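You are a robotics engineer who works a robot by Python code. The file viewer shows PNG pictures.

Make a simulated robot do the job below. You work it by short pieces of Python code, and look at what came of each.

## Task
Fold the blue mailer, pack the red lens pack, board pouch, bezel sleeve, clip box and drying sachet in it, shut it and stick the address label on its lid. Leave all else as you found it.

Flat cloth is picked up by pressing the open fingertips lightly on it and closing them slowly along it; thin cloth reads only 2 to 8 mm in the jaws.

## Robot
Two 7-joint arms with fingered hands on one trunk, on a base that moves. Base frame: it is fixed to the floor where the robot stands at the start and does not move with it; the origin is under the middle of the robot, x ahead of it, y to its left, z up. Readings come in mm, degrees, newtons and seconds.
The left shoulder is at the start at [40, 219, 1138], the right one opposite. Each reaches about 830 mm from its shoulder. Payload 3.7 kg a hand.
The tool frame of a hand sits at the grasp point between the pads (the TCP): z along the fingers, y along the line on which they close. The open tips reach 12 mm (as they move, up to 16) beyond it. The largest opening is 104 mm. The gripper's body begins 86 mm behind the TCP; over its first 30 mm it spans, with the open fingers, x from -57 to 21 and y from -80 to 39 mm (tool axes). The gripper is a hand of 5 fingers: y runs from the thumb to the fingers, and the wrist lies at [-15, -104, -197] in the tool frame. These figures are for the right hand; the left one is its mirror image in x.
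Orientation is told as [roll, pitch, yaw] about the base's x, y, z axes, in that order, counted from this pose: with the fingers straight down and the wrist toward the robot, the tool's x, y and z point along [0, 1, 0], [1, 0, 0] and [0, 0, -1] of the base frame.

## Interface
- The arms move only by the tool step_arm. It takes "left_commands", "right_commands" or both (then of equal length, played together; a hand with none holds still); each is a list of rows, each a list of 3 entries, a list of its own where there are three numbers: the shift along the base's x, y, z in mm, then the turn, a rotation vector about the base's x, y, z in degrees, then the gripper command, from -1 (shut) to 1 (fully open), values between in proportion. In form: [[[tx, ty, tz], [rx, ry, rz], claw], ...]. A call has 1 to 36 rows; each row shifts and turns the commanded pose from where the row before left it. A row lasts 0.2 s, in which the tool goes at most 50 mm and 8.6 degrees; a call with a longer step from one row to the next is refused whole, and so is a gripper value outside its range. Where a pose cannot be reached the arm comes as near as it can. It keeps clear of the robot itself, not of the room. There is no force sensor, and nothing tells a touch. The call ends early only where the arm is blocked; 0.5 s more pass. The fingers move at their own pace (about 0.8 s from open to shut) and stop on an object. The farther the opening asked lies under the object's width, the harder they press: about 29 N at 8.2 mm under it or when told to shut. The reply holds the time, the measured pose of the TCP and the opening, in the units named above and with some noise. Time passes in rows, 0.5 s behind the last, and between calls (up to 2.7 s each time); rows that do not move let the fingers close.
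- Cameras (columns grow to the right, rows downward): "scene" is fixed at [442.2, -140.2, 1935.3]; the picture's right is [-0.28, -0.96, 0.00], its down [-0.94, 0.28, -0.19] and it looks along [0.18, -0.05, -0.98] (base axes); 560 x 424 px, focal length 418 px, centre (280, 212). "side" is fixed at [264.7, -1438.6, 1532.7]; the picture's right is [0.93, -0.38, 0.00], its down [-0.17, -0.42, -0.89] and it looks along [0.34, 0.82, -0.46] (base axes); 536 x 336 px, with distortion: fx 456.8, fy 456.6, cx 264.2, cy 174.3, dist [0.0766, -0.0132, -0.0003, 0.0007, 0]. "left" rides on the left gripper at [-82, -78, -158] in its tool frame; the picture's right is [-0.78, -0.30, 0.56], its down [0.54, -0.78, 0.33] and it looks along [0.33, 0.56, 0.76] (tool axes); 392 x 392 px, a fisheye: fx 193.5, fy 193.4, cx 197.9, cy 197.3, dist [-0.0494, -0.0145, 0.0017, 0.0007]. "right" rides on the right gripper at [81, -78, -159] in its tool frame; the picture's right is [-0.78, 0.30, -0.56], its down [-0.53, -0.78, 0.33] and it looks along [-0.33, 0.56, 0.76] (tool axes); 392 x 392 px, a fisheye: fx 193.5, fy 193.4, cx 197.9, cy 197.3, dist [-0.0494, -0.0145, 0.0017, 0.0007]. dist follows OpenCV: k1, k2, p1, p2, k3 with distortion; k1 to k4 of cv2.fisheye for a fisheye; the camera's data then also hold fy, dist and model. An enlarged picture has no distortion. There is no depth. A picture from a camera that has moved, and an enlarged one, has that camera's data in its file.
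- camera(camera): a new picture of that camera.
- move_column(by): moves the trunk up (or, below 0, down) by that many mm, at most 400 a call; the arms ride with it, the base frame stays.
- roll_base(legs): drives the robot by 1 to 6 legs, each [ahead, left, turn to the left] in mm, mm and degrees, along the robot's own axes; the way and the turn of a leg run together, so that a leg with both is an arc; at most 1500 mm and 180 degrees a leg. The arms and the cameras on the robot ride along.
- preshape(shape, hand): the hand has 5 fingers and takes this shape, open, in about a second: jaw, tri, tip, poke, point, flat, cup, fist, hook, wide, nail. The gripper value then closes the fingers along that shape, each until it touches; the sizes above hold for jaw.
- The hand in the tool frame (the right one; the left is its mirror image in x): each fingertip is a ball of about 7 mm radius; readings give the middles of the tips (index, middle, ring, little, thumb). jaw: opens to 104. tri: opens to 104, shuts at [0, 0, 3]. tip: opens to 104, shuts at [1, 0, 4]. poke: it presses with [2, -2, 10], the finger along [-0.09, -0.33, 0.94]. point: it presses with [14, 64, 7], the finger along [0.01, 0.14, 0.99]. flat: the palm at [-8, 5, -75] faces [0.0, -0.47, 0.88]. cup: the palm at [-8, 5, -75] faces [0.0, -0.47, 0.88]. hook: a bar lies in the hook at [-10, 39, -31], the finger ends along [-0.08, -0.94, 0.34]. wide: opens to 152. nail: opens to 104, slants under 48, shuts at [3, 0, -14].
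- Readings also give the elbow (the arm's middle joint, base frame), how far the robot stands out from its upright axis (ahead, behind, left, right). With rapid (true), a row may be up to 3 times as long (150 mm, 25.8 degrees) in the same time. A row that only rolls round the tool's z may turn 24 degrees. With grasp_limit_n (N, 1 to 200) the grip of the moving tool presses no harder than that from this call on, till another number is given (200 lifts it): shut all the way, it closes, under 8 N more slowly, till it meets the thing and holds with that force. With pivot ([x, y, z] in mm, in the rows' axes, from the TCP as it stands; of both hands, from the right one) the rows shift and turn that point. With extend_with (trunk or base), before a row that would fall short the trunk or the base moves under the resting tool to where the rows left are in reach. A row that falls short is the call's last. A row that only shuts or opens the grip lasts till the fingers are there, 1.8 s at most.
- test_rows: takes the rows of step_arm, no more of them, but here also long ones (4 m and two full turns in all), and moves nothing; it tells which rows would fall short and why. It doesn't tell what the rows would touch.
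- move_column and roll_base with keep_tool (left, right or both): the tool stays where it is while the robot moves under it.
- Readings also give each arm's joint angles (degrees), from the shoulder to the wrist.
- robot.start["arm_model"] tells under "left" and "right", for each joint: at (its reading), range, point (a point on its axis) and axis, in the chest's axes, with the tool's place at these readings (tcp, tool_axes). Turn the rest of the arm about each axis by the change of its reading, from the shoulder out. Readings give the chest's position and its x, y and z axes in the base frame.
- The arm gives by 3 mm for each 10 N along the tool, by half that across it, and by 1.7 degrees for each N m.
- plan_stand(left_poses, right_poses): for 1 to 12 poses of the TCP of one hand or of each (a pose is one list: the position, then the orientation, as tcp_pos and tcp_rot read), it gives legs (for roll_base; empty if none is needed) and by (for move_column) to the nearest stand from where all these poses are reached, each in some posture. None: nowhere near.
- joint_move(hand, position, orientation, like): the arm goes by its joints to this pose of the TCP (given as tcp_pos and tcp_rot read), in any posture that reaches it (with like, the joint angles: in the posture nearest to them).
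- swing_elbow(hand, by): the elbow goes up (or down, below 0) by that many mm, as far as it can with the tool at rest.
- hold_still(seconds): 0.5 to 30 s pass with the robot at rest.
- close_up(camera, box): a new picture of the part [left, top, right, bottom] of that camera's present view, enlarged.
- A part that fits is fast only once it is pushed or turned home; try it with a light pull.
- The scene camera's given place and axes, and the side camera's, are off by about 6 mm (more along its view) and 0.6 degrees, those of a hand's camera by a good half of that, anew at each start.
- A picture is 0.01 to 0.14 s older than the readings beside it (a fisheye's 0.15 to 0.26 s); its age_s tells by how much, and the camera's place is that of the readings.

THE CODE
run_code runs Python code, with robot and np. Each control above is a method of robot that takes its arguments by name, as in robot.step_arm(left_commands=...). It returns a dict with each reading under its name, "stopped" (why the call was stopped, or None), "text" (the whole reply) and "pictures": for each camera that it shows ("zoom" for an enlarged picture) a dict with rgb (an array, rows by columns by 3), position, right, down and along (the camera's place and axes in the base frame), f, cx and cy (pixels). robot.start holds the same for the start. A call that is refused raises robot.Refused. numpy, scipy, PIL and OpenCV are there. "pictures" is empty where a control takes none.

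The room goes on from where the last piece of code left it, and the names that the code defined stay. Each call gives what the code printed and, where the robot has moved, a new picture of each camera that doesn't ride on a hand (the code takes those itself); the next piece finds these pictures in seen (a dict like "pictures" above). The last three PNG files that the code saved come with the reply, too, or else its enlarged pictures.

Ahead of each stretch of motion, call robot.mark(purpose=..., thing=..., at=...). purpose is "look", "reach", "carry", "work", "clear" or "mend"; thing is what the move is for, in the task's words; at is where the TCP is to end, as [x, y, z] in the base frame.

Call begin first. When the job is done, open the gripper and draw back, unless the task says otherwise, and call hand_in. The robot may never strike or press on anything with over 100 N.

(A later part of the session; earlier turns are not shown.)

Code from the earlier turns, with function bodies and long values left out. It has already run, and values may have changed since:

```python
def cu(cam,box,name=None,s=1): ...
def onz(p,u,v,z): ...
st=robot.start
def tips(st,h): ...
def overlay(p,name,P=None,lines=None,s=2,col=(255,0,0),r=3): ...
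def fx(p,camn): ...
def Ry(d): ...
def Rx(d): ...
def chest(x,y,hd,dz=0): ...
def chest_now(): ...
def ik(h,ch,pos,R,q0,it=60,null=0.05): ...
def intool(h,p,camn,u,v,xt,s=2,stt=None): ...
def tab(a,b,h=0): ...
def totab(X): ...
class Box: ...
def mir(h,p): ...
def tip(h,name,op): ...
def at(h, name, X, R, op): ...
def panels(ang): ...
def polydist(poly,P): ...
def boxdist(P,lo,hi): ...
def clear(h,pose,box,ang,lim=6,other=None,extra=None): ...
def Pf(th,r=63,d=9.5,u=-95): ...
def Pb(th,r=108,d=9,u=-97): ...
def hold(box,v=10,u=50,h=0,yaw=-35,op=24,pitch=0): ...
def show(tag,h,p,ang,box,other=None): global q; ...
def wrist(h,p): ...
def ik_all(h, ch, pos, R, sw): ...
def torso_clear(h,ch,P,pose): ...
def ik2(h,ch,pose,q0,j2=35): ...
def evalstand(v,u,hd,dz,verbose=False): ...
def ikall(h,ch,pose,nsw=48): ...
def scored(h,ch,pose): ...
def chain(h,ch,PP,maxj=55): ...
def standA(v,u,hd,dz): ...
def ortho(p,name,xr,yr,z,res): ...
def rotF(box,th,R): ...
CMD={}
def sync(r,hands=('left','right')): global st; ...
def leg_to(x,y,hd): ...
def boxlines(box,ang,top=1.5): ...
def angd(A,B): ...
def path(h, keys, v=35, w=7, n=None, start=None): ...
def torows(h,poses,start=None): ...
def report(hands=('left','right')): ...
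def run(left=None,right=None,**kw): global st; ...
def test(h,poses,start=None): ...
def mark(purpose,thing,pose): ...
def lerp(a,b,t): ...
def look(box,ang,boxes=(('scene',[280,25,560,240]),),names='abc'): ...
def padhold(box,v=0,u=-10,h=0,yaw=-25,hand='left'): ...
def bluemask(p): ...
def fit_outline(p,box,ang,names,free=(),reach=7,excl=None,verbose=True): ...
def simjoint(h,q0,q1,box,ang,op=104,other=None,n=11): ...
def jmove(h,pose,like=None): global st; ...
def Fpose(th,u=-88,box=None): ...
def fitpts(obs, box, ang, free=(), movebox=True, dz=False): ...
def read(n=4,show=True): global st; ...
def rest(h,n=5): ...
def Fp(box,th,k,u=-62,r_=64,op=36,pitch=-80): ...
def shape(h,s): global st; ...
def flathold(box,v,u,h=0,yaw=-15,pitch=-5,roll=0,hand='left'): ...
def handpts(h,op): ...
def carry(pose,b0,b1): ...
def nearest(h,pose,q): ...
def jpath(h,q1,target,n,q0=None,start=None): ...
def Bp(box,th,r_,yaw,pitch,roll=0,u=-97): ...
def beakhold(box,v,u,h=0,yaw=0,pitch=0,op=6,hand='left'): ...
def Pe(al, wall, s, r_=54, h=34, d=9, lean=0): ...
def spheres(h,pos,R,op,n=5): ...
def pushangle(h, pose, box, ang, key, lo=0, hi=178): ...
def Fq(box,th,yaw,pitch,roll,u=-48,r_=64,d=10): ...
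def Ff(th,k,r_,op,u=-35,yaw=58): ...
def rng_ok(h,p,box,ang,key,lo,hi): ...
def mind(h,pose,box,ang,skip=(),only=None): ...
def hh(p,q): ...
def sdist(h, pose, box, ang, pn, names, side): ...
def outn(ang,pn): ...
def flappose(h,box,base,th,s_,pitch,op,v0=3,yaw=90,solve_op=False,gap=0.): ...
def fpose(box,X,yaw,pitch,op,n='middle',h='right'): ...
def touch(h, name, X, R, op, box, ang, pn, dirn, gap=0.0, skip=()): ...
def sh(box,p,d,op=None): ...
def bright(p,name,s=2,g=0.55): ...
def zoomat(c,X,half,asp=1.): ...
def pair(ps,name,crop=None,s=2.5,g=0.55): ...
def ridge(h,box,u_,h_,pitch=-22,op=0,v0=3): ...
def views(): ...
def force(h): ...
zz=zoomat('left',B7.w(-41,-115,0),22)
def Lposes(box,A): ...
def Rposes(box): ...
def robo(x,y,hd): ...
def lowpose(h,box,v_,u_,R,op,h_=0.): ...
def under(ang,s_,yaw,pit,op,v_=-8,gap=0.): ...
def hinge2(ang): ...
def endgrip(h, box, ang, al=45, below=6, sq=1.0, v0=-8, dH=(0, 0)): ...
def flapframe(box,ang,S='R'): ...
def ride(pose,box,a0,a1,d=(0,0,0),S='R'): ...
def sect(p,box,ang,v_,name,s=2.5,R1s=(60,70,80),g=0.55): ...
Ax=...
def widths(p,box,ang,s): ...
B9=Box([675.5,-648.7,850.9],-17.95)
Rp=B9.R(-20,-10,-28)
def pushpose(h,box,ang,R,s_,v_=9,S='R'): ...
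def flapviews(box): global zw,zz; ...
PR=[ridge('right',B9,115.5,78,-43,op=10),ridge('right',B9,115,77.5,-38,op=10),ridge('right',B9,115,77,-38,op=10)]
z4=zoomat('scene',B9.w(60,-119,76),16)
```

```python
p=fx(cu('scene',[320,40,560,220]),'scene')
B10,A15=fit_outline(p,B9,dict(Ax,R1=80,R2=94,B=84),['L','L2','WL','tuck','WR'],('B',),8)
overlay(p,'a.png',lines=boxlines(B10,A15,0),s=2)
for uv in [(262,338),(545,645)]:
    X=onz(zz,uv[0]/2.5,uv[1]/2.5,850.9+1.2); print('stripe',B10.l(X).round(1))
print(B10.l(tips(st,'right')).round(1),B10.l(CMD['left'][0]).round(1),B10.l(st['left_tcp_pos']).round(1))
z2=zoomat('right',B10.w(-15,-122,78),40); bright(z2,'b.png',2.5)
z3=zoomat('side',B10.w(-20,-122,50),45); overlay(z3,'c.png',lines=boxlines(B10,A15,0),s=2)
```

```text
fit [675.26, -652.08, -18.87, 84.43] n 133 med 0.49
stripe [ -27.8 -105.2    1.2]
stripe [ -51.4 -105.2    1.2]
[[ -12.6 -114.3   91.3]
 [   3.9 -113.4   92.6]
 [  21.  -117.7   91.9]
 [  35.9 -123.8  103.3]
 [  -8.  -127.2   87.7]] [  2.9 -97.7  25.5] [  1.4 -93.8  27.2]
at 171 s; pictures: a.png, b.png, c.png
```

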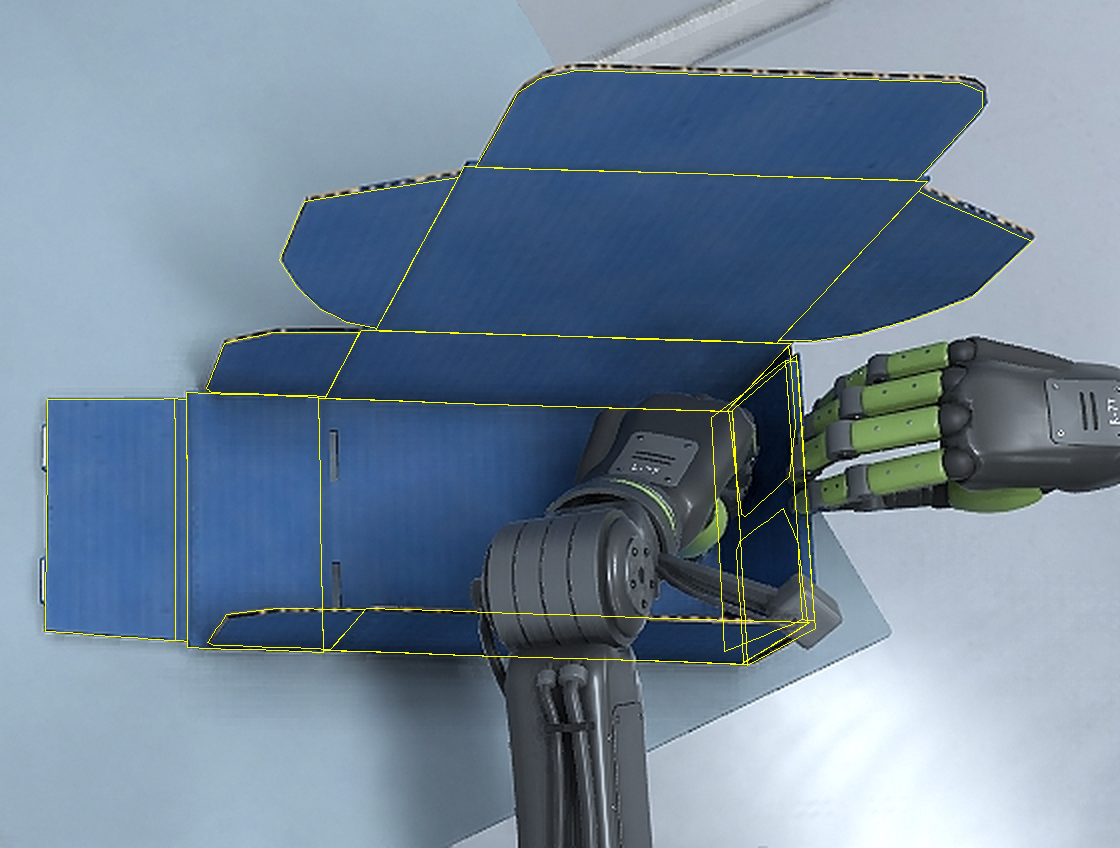

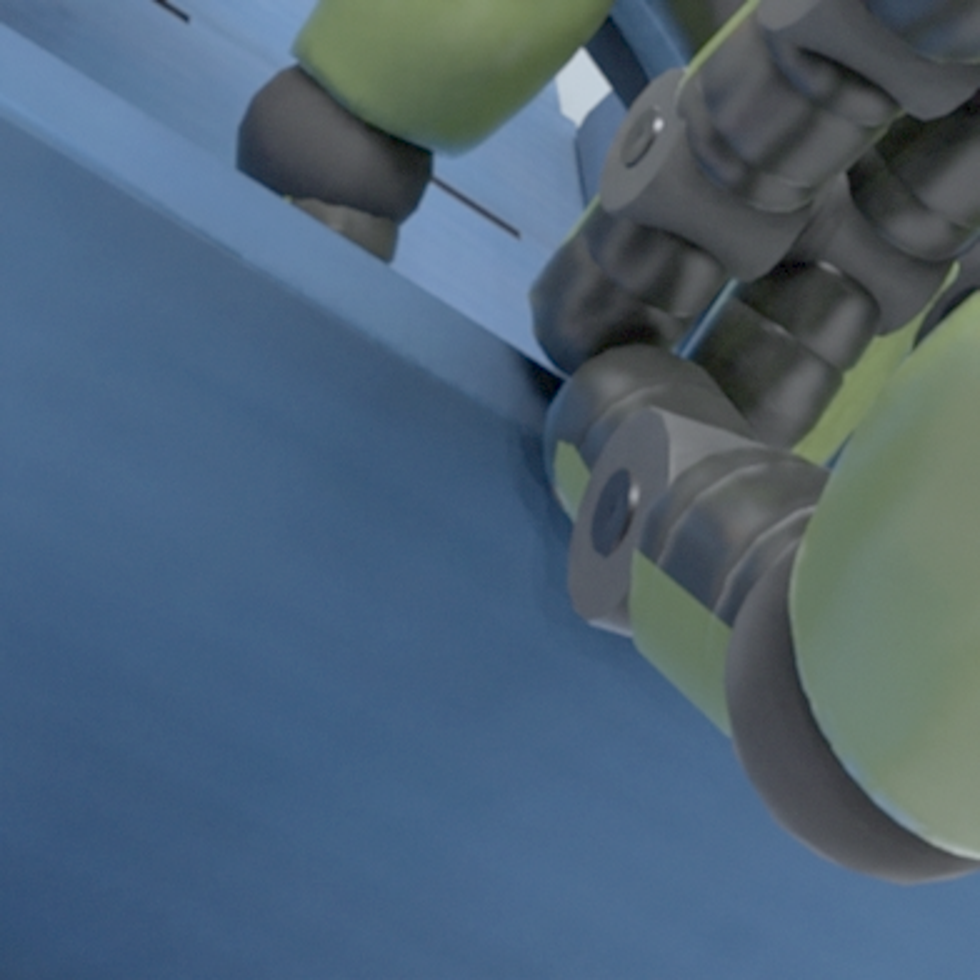

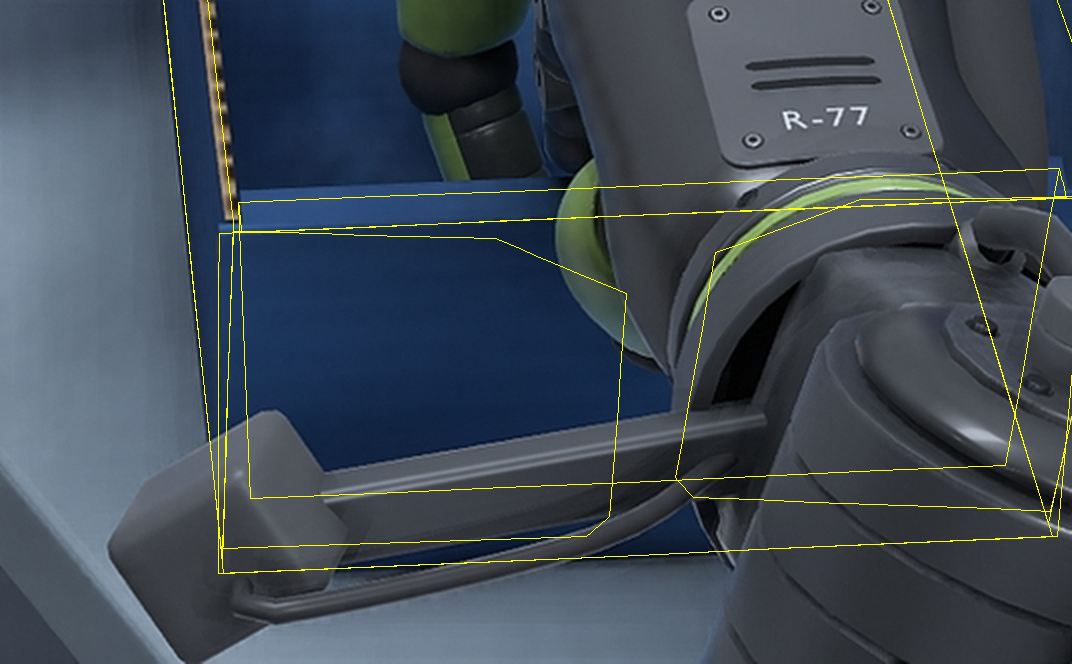

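```python
Rp=CMD['left'][1]
PR=[ridge('right',B10,116,92,-39,op=10),ridge('right',B10,120,94,-43,op=14),ridge('right',B10,120,90,-48,op=14),ridge('right',B10,117.5,87,-48,op=10.5),ridge('right',B10,115,86,-48,op=10.5)]
PL=[(B10.w(2.9,-94,25),Rp,6.)]
ok=run(left=PL,right=PR)
flapviews(B10)
z2=zoomat('right',B10.w(-15,-122,78),40); bright(z2,'c.png',2.5)
```

```text
clock 172.7 rows 5
left tcp [646.5, -741.0, 876.2] off [-1.1  1.   0.3] rot off 0.2 open 5.7 q [48, 31, -44, 83, 96, -71, -22]
right tcp [626.9, -769.8, 943.2] off [ 0.  -1.  12.7] rot off 1.0 open 10.8 q [53, 41, -79, 121, -18, -28, 77]
left joints allow a turn about the tool's z of: [70.0, -190.0]
right joints allow a turn about the tool's z of: [120.0, -270.0]
F [ 2. 17. 64.] [-9.  3.  0.]
[[ -13.4 -116.7   98.6]
 [   3.  -115.8   98.2]
 [  19.6 -118.7  102.1]
 [  34.9 -125.6  112.5]
 [  -7.6 -130.6   86.4]]
[[   7.6 -103.5   25.5]
 [  15.4  -89.6   18.9]
 [  21.4  -73.9   13.8]
 [  28.6  -57.3   17.7]
 [  -9.6  -90.8   19.9]]
at 173 s; pictures: scene, side, a.png, b.png, c.png
```

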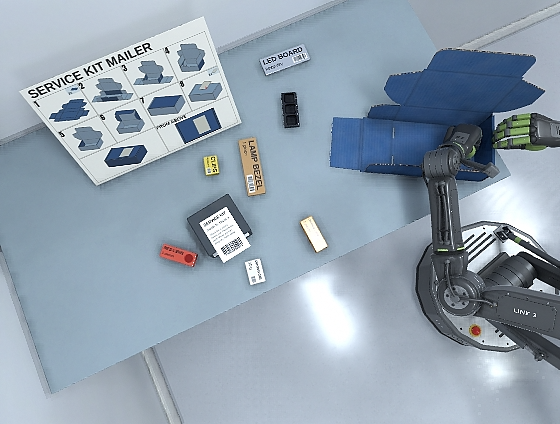

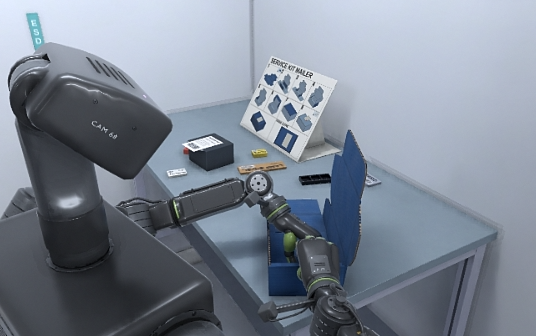

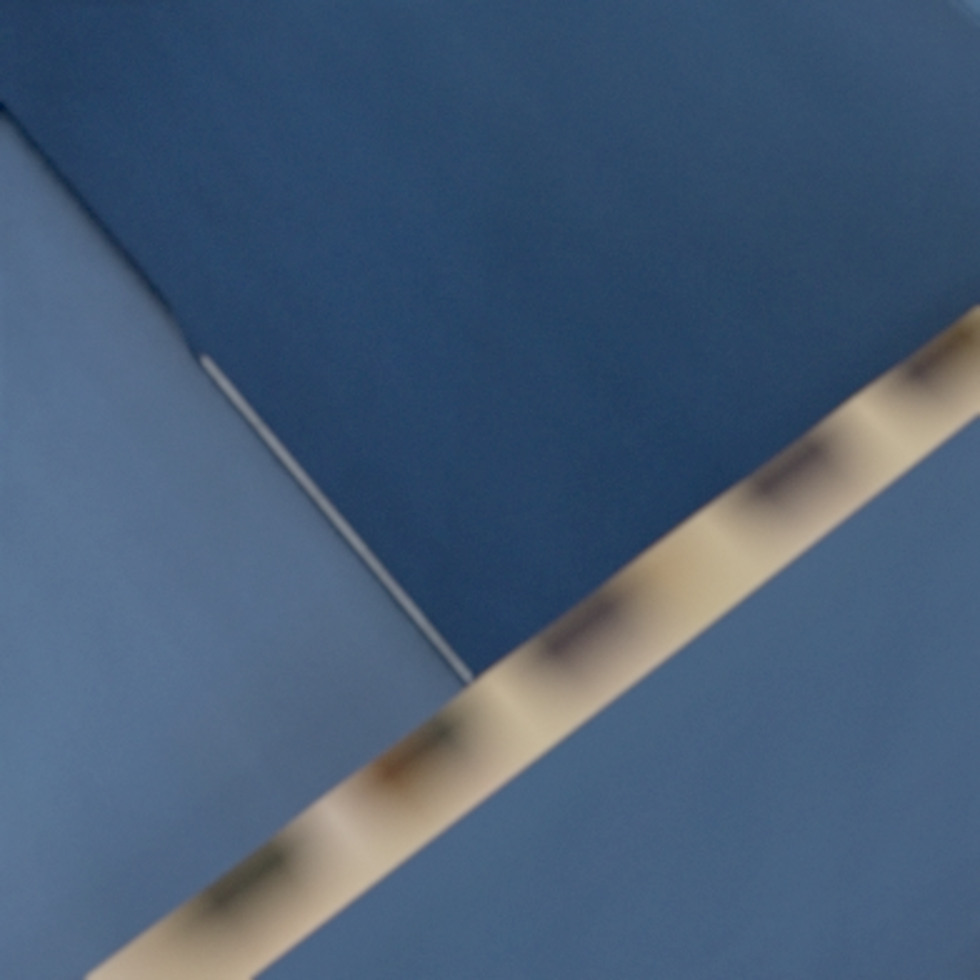

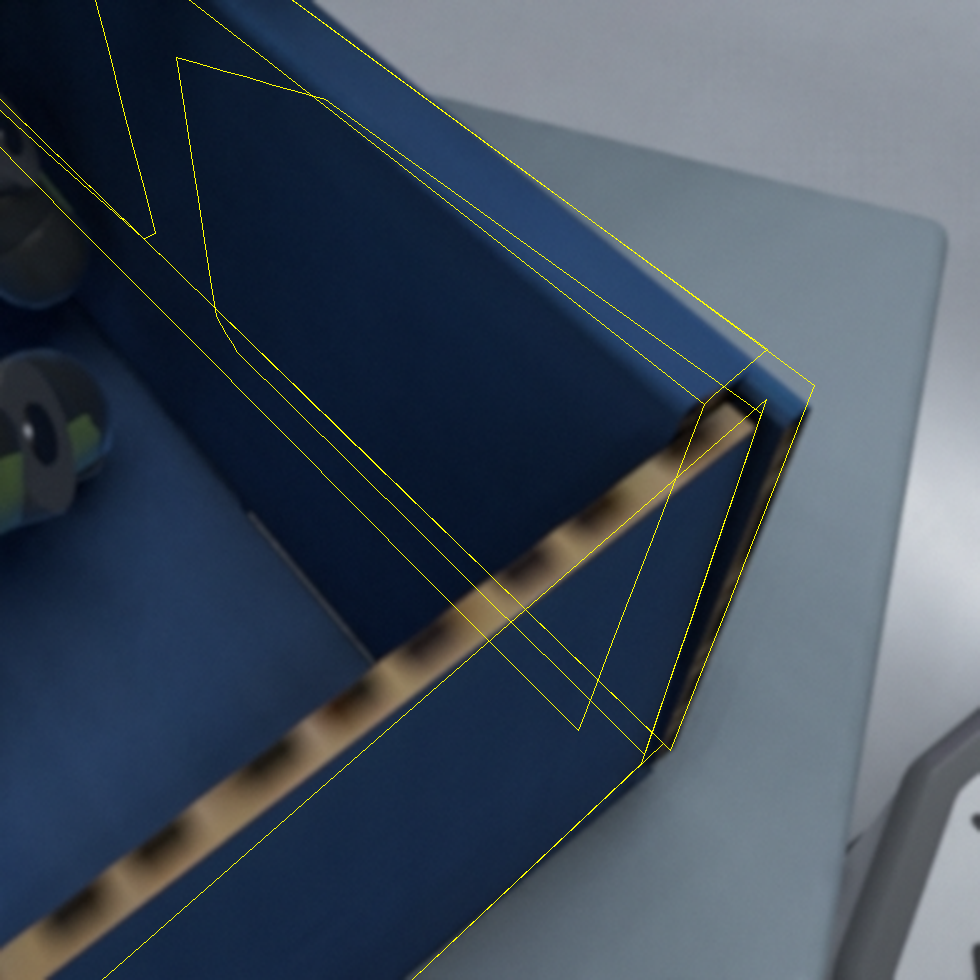

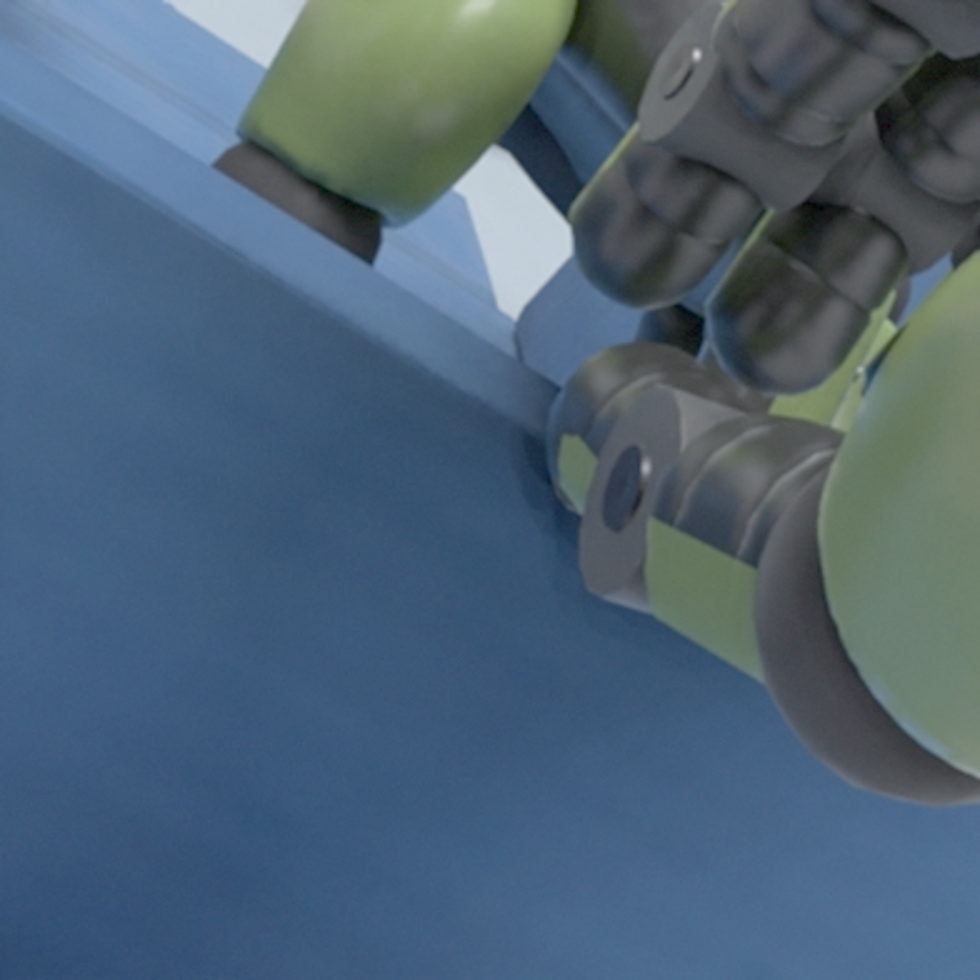

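```python
PR=[ridge('right',B10,115.5,98,-48,op=10.5),ridge('right',B10,117,110,-48,op=10.5),ridge('right',B10,124,113,-48,op=10.5),ridge('right',B10,127,104,-48,op=10.5),ridge('right',B10,126,93,-48,op=10.5)]
ok=run(right=PR)
p=fx(cu('scene',[320,40,560,220]),'scene')
B11,A15=fit_outline(p,Box(B10.w(7,0,0),B10.yaw-3),A15,['L','L2','WL','tuck','WR'],('B',),12)
flapviews(B11)
overlay(p,'c.png',lines=boxlines(B11,A15,0),s=2)
```

```text
clock 175.0 rows 5
left tcp [646.5, -740.4, 874.5] off [-1.1  1.6 -1.4] rot off 0.2 open 7.3 q [48, 32, -44, 83, 96, -71, -22]
right tcp [623.8, -778.6, 937.8] off [0.5 0.7 0.3] rot off 0.3 open 12.0 q [52, 42, -79, 123, -16, -28, 76]
right joints allow a turn about the tool's z of: [110.0, -270.0]
fit [676.72, -664.8, -22.4, 84.19] n 135 med 0.46
F [1. 4. 3.] [-11.   8.  -7.]
[[ -11.8 -115.3   93.1]
 [   4.5 -113.4   92.5]
 [  21.3 -115.2   96.4]
 [  37.  -120.9  106.8]
 [  -5.4 -132.    74.9]]
[[  8.5 -91.   25. ]
 [ 14.5 -76.7  17.2]
 [ 19.4 -60.6  12.1]
 [ 25.6 -43.6  16. ]
 [-10.5 -79.4  18.2]]
at 175 s; pictures: scene, side, a.png, b.png, c.png
```

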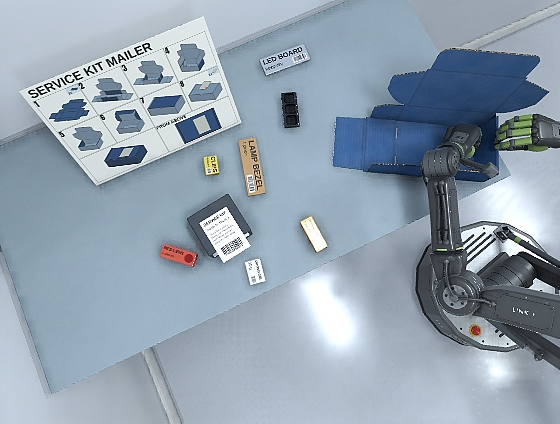

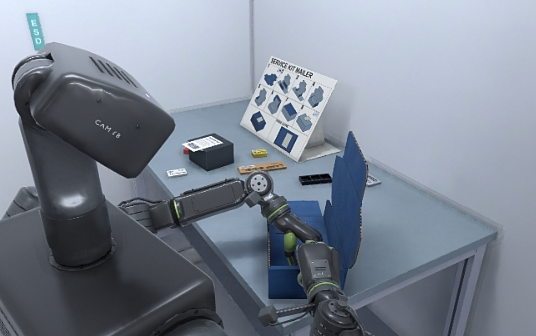

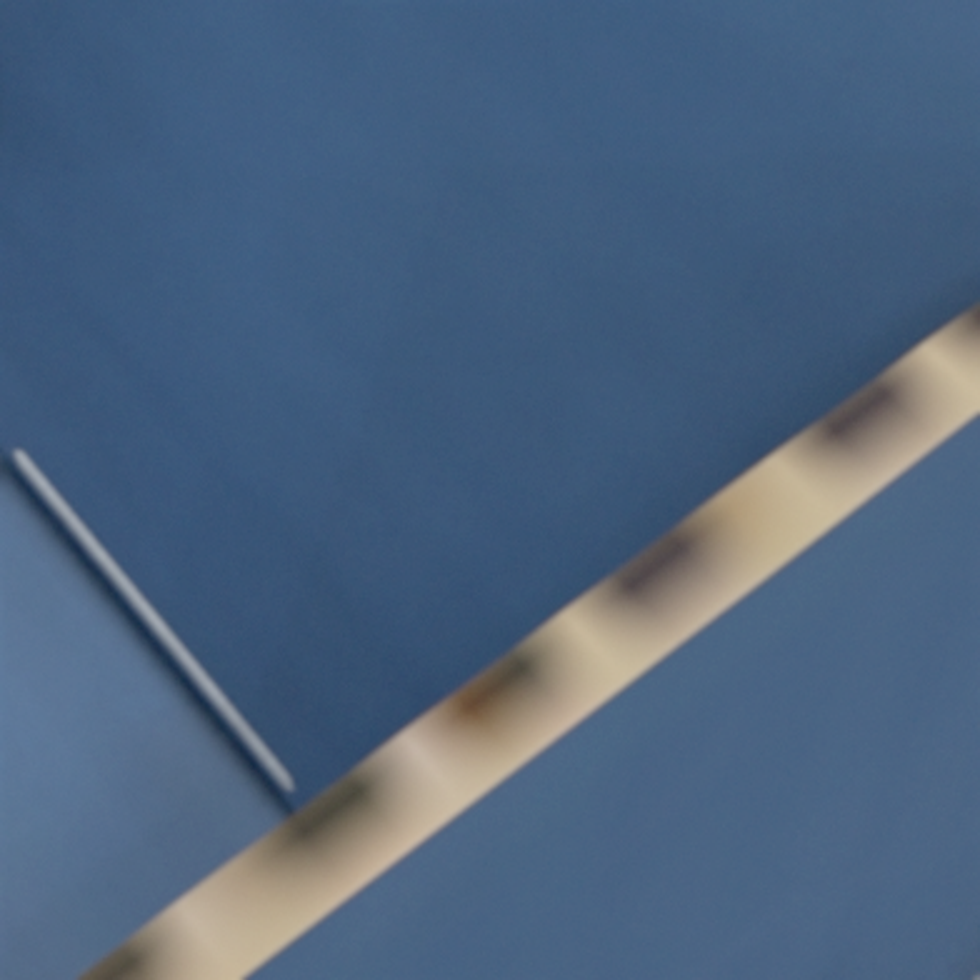

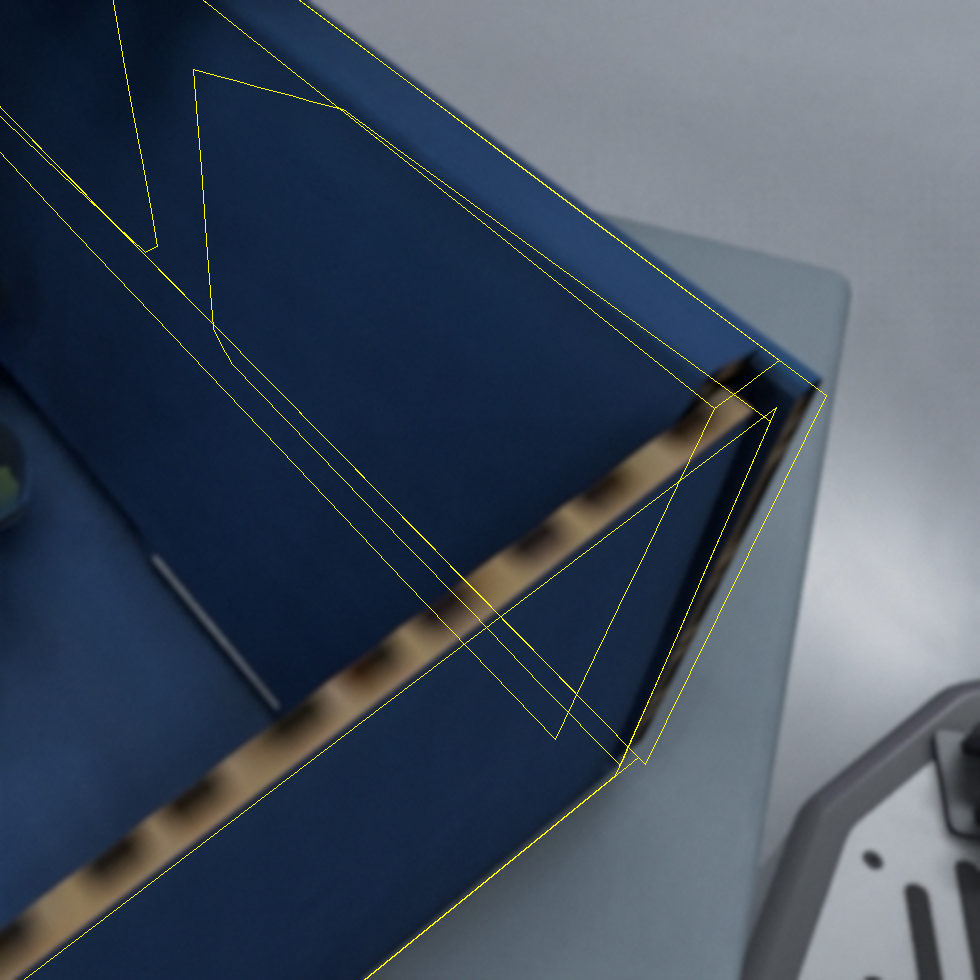

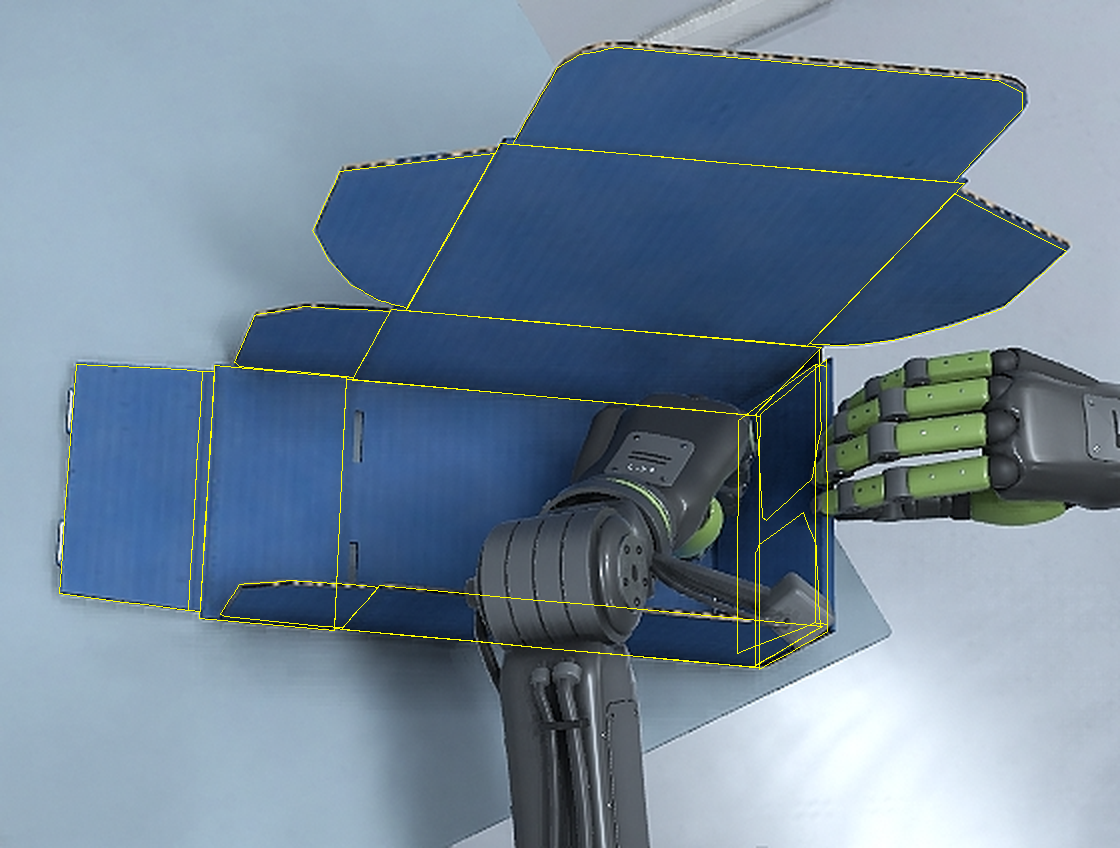

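```python
Rr=CMD['right'][1]
def ridgeR(box,u_,h_,R,op,v0=4.5,h='right'): return at(h,'middle',box.w(v0,u_,h_),R,op)
print(B11.l(CMD['left'][0]).round(1),B11.l(CMD['right'][0]+Rr@tip('right','middle',10.5)).round(1))
PR=[ridgeR(B11,-114.5,h_,Rr,10.5) for h_ in (89.5,87,85.5,85.5,85.5,85.5,85.5)]
PL=[(B11.w(2,u_,24.5),Rp,6.) for u_ in (-85.5,-86.5,-90,-94,-98,-101,-104)]
ok=run(left=PL,right=PR)
flapviews(B11)
z2=zoomat('right',B11.w(-15,-122,78),40); bright(z2,'c.png',2.5)
```

```text
[  2.5 -82.4  25. ] [   4.6 -114.4   93. ]
clock 176.9 rows 7
left tcp [639.3, -758.9, 874.9] off [ 0.4  2.8 -0.5] rot off 0.3 open 5.4 q [47, 32, -45, 87, 94, -69, -18]
right tcp [622.7, -779.8, 931.2] off [-0.5 -0.4  1.2] rot off 0.3 open 12.1 q [51, 42, -78, 122, -18, -28, 76]
left joints allow a turn about the tool's z of: [80.0, -200.0]
right joints allow a turn about the tool's z of: [120.0, -270.0]
F [-2. -1.  5.] [-5. 17. -6.]
[[ -12.4 -116.8   86.5]
 [   4.  -114.9   85.9]
 [  20.7 -116.7   89.8]
 [  36.4 -122.5  100.2]
 [  -5.6 -134.1   68.1]]
[[   6.6 -110.2   24.3]
 [  14.9  -96.5   17.7]
 [  19.8  -80.4   12.6]
 [  25.9  -63.3   16.6]
 [ -10.1  -99.3   18.6]]
at 177 s; pictures: scene, side, a.png, b.png, c.png
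```

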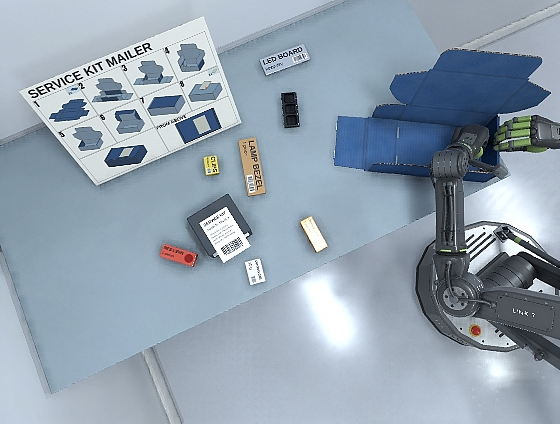

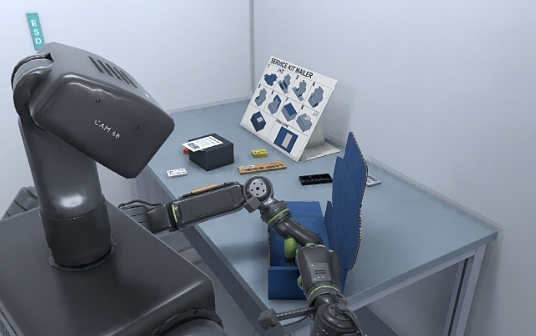

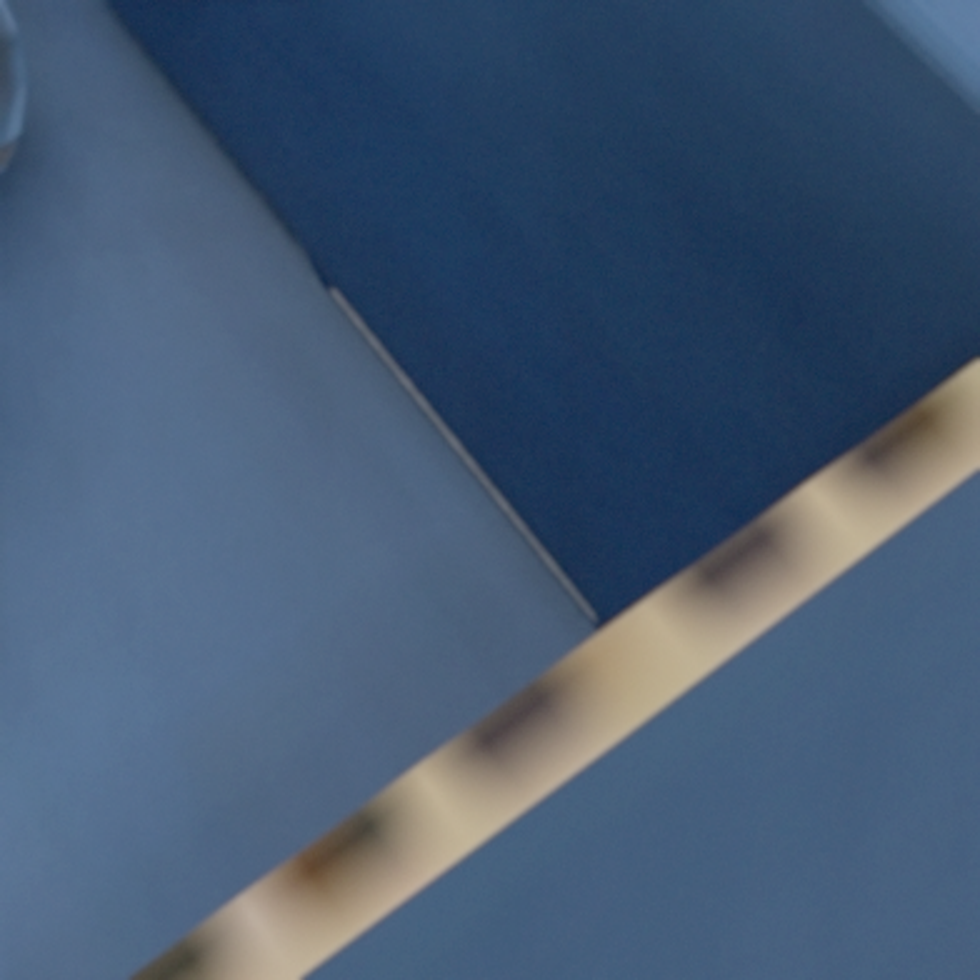

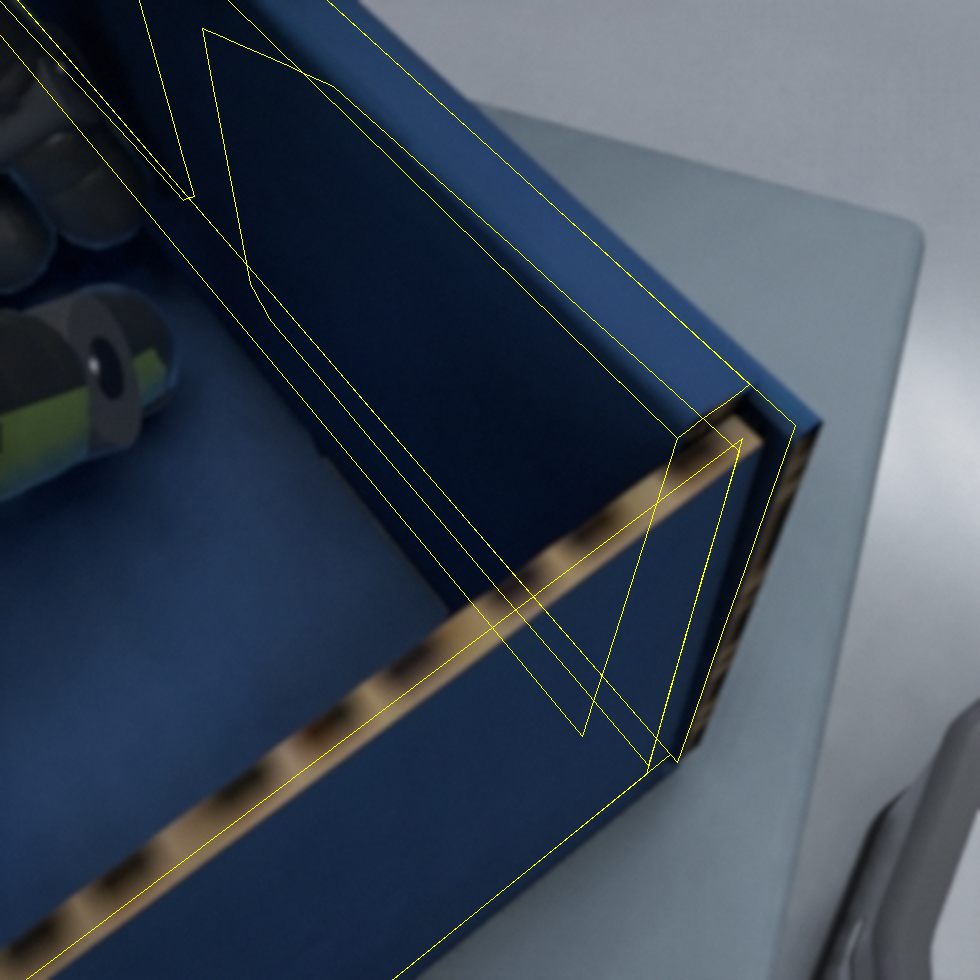

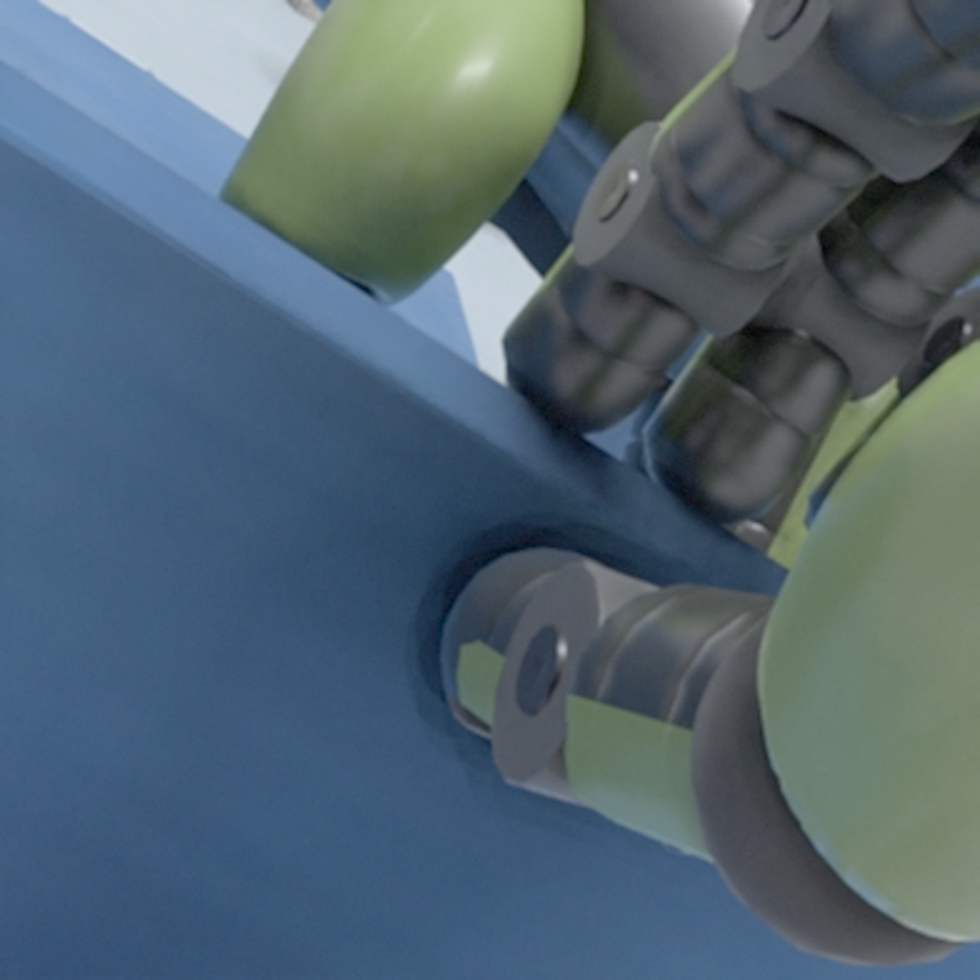

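```python
ok=run(left=[(B11.w(2,u_,24.5),Rp,6.) for u_ in (-107,-109)])
flapviews(B11)
```

```text
clock 177.8 rows 2
left tcp [636.4, -762.1, 874.1] off [-0.6  4.2 -1.3] rot off 0.4 open 6.6 q [47, 32, -45, 88, 94, -69, -18]
right tcp [621.8, -781.1, 932.5] off [-1.4 -1.7  2.5] rot off 0.4 open 10.7 q [51, 43, -78, 123, -17, -28, 76]
left joints allow a turn about the tool's z of: [80.0, -200.0]
F [-5. -6.  9.] [-15.  23. -11.]
[[ -13.6 -118.4   87. ]
 [   4.4 -118.1   87.5]
 [  20.8 -120.3   88.6]
 [  36.8 -128.4   96.3]
 [  -5.9 -135.7   69.4]]
[[   6.1 -114.    24.3]
 [  13.4 -100.5   16.8]
 [  18.3  -84.4   11.8]
 [  24.3  -67.3   15.7]
 [ -11.5 -103.4   17.8]]
at 178 s; pictures: scene, side, a.png, b.png
```

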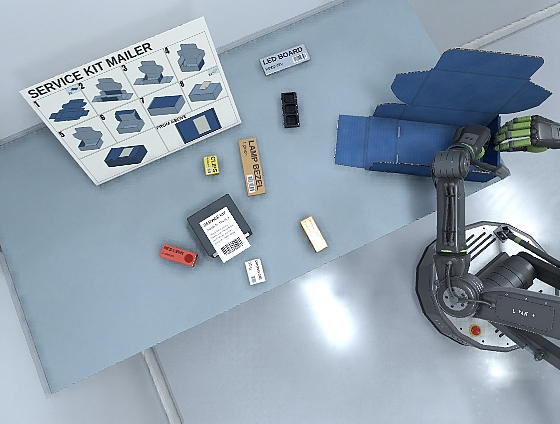

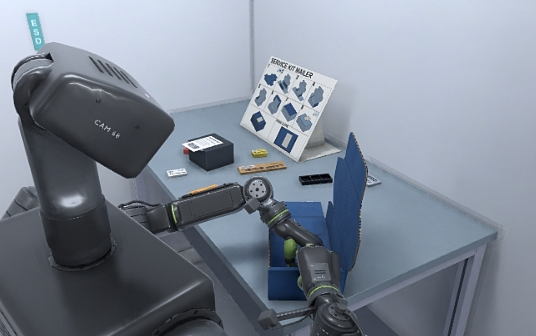

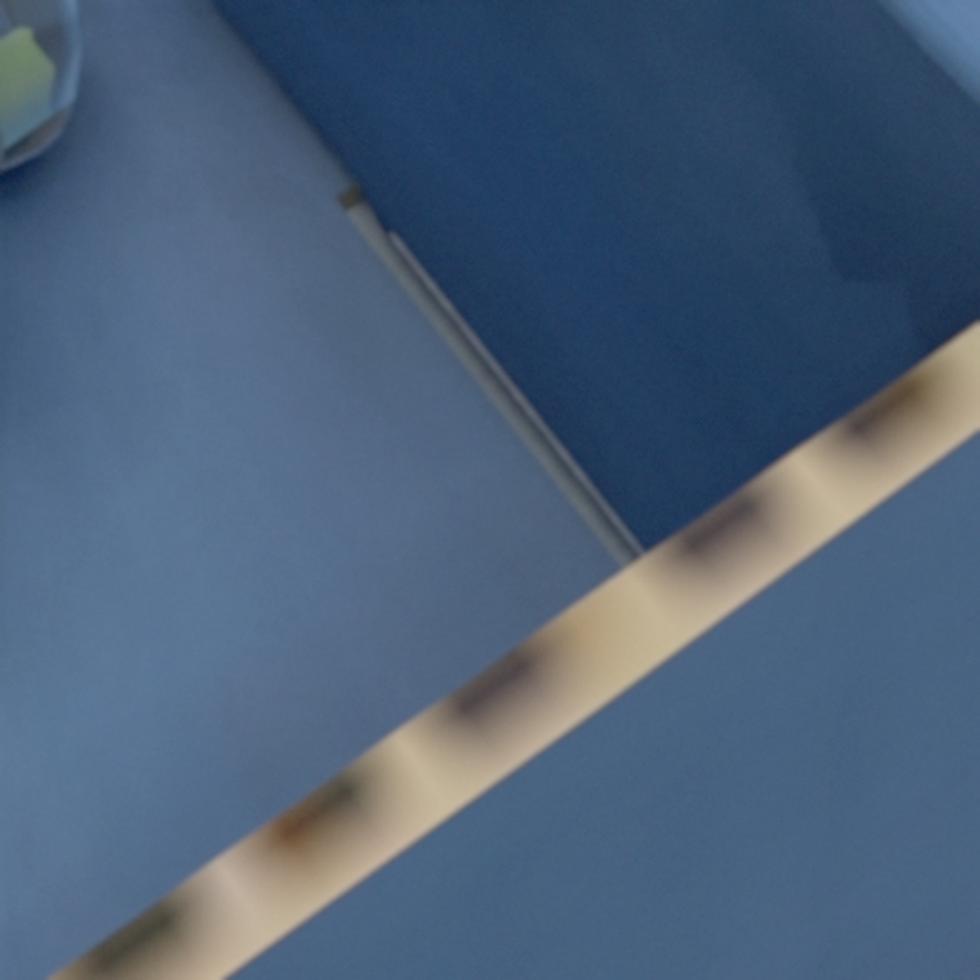

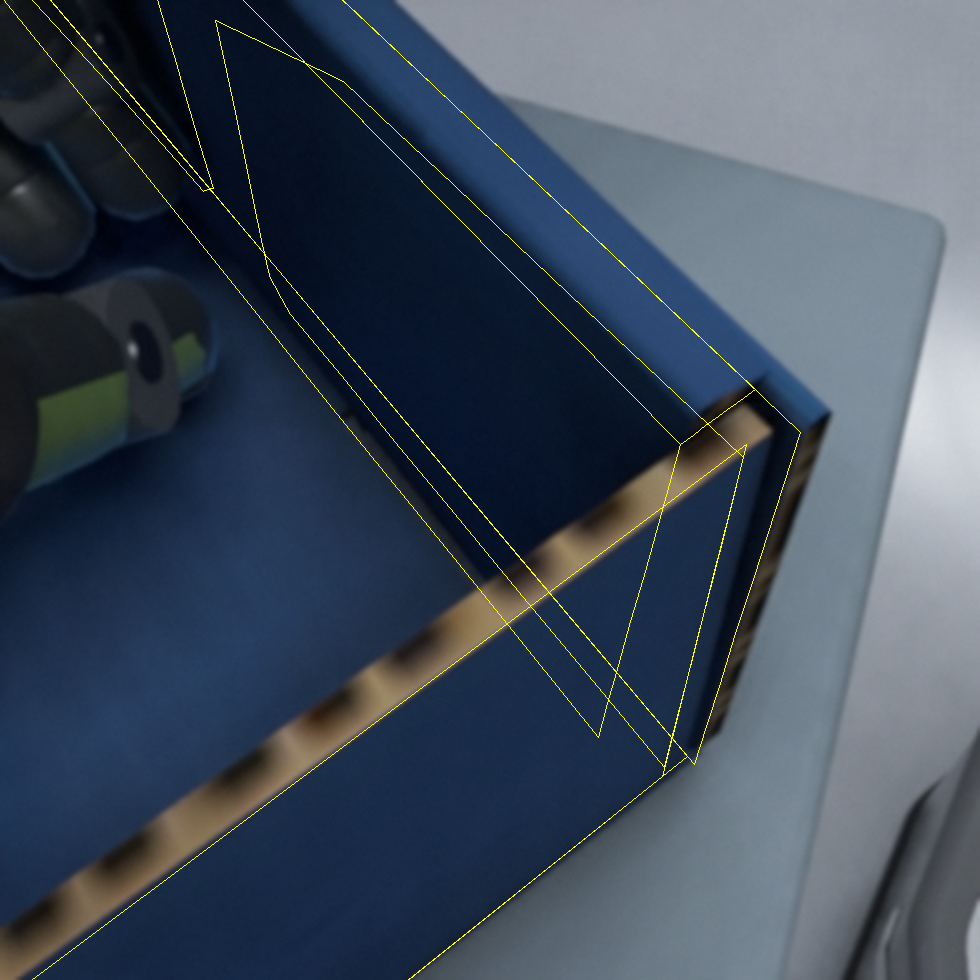

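```python
PR=[ridgeR(B11,u_,h_,Rr,10.5) for u_,h_ in ((-116,83),(-117,80),(-117.5,77),(-117.5,75))]
PL=[(B11.w(2,u_,h_),Rp,6.) for u_,h_ in ((-107.5,24),(-106.5,23.5),(-106.5,23),(-106.5,22.5))]
ok=run(left=PL,right=PR)
flapviews(B11)
z4=zoomat('scene',B11.w(60,-121,76),16); bright(z4,'c.png',2)
```

```text
clock 179.0 rows 4
left tcp [637.2, -760.0, 874.0] off [-0.8  4.   0.6] rot off 0.2 open 5.2 q [47, 32, -45, 88, 94, -69, -18]
right tcp [621.1, -781.5, 926.9] off [-1.   0.6  7.4] rot off 0.5 open 13.3 q [50, 43, -78, 122, -20, -27, 77]
left joints allow a turn about the tool's z of: [80.0, -200.0]
right joints allow a turn about the tool's z of: [120.0, -290.0]
F [-8. 13. 39.] [-15.  19.  -3.]
[[ -13.8 -118.    83.1]
 [   3.6 -117.1   83.9]
 [  19.7 -118.    84.3]
 [  36.2 -129.2   91.1]
 [  -5.8 -136.1   67.3]]
[[   6.9 -112.3   24.1]
 [  13.4  -98.3   16.8]
 [  18.3  -82.2   11.7]
 [  24.4  -65.2   15.7]
 [ -11.6 -101.1   17.7]]
at 179 s; pictures: scene, side, a.png, b.png, c.png
```

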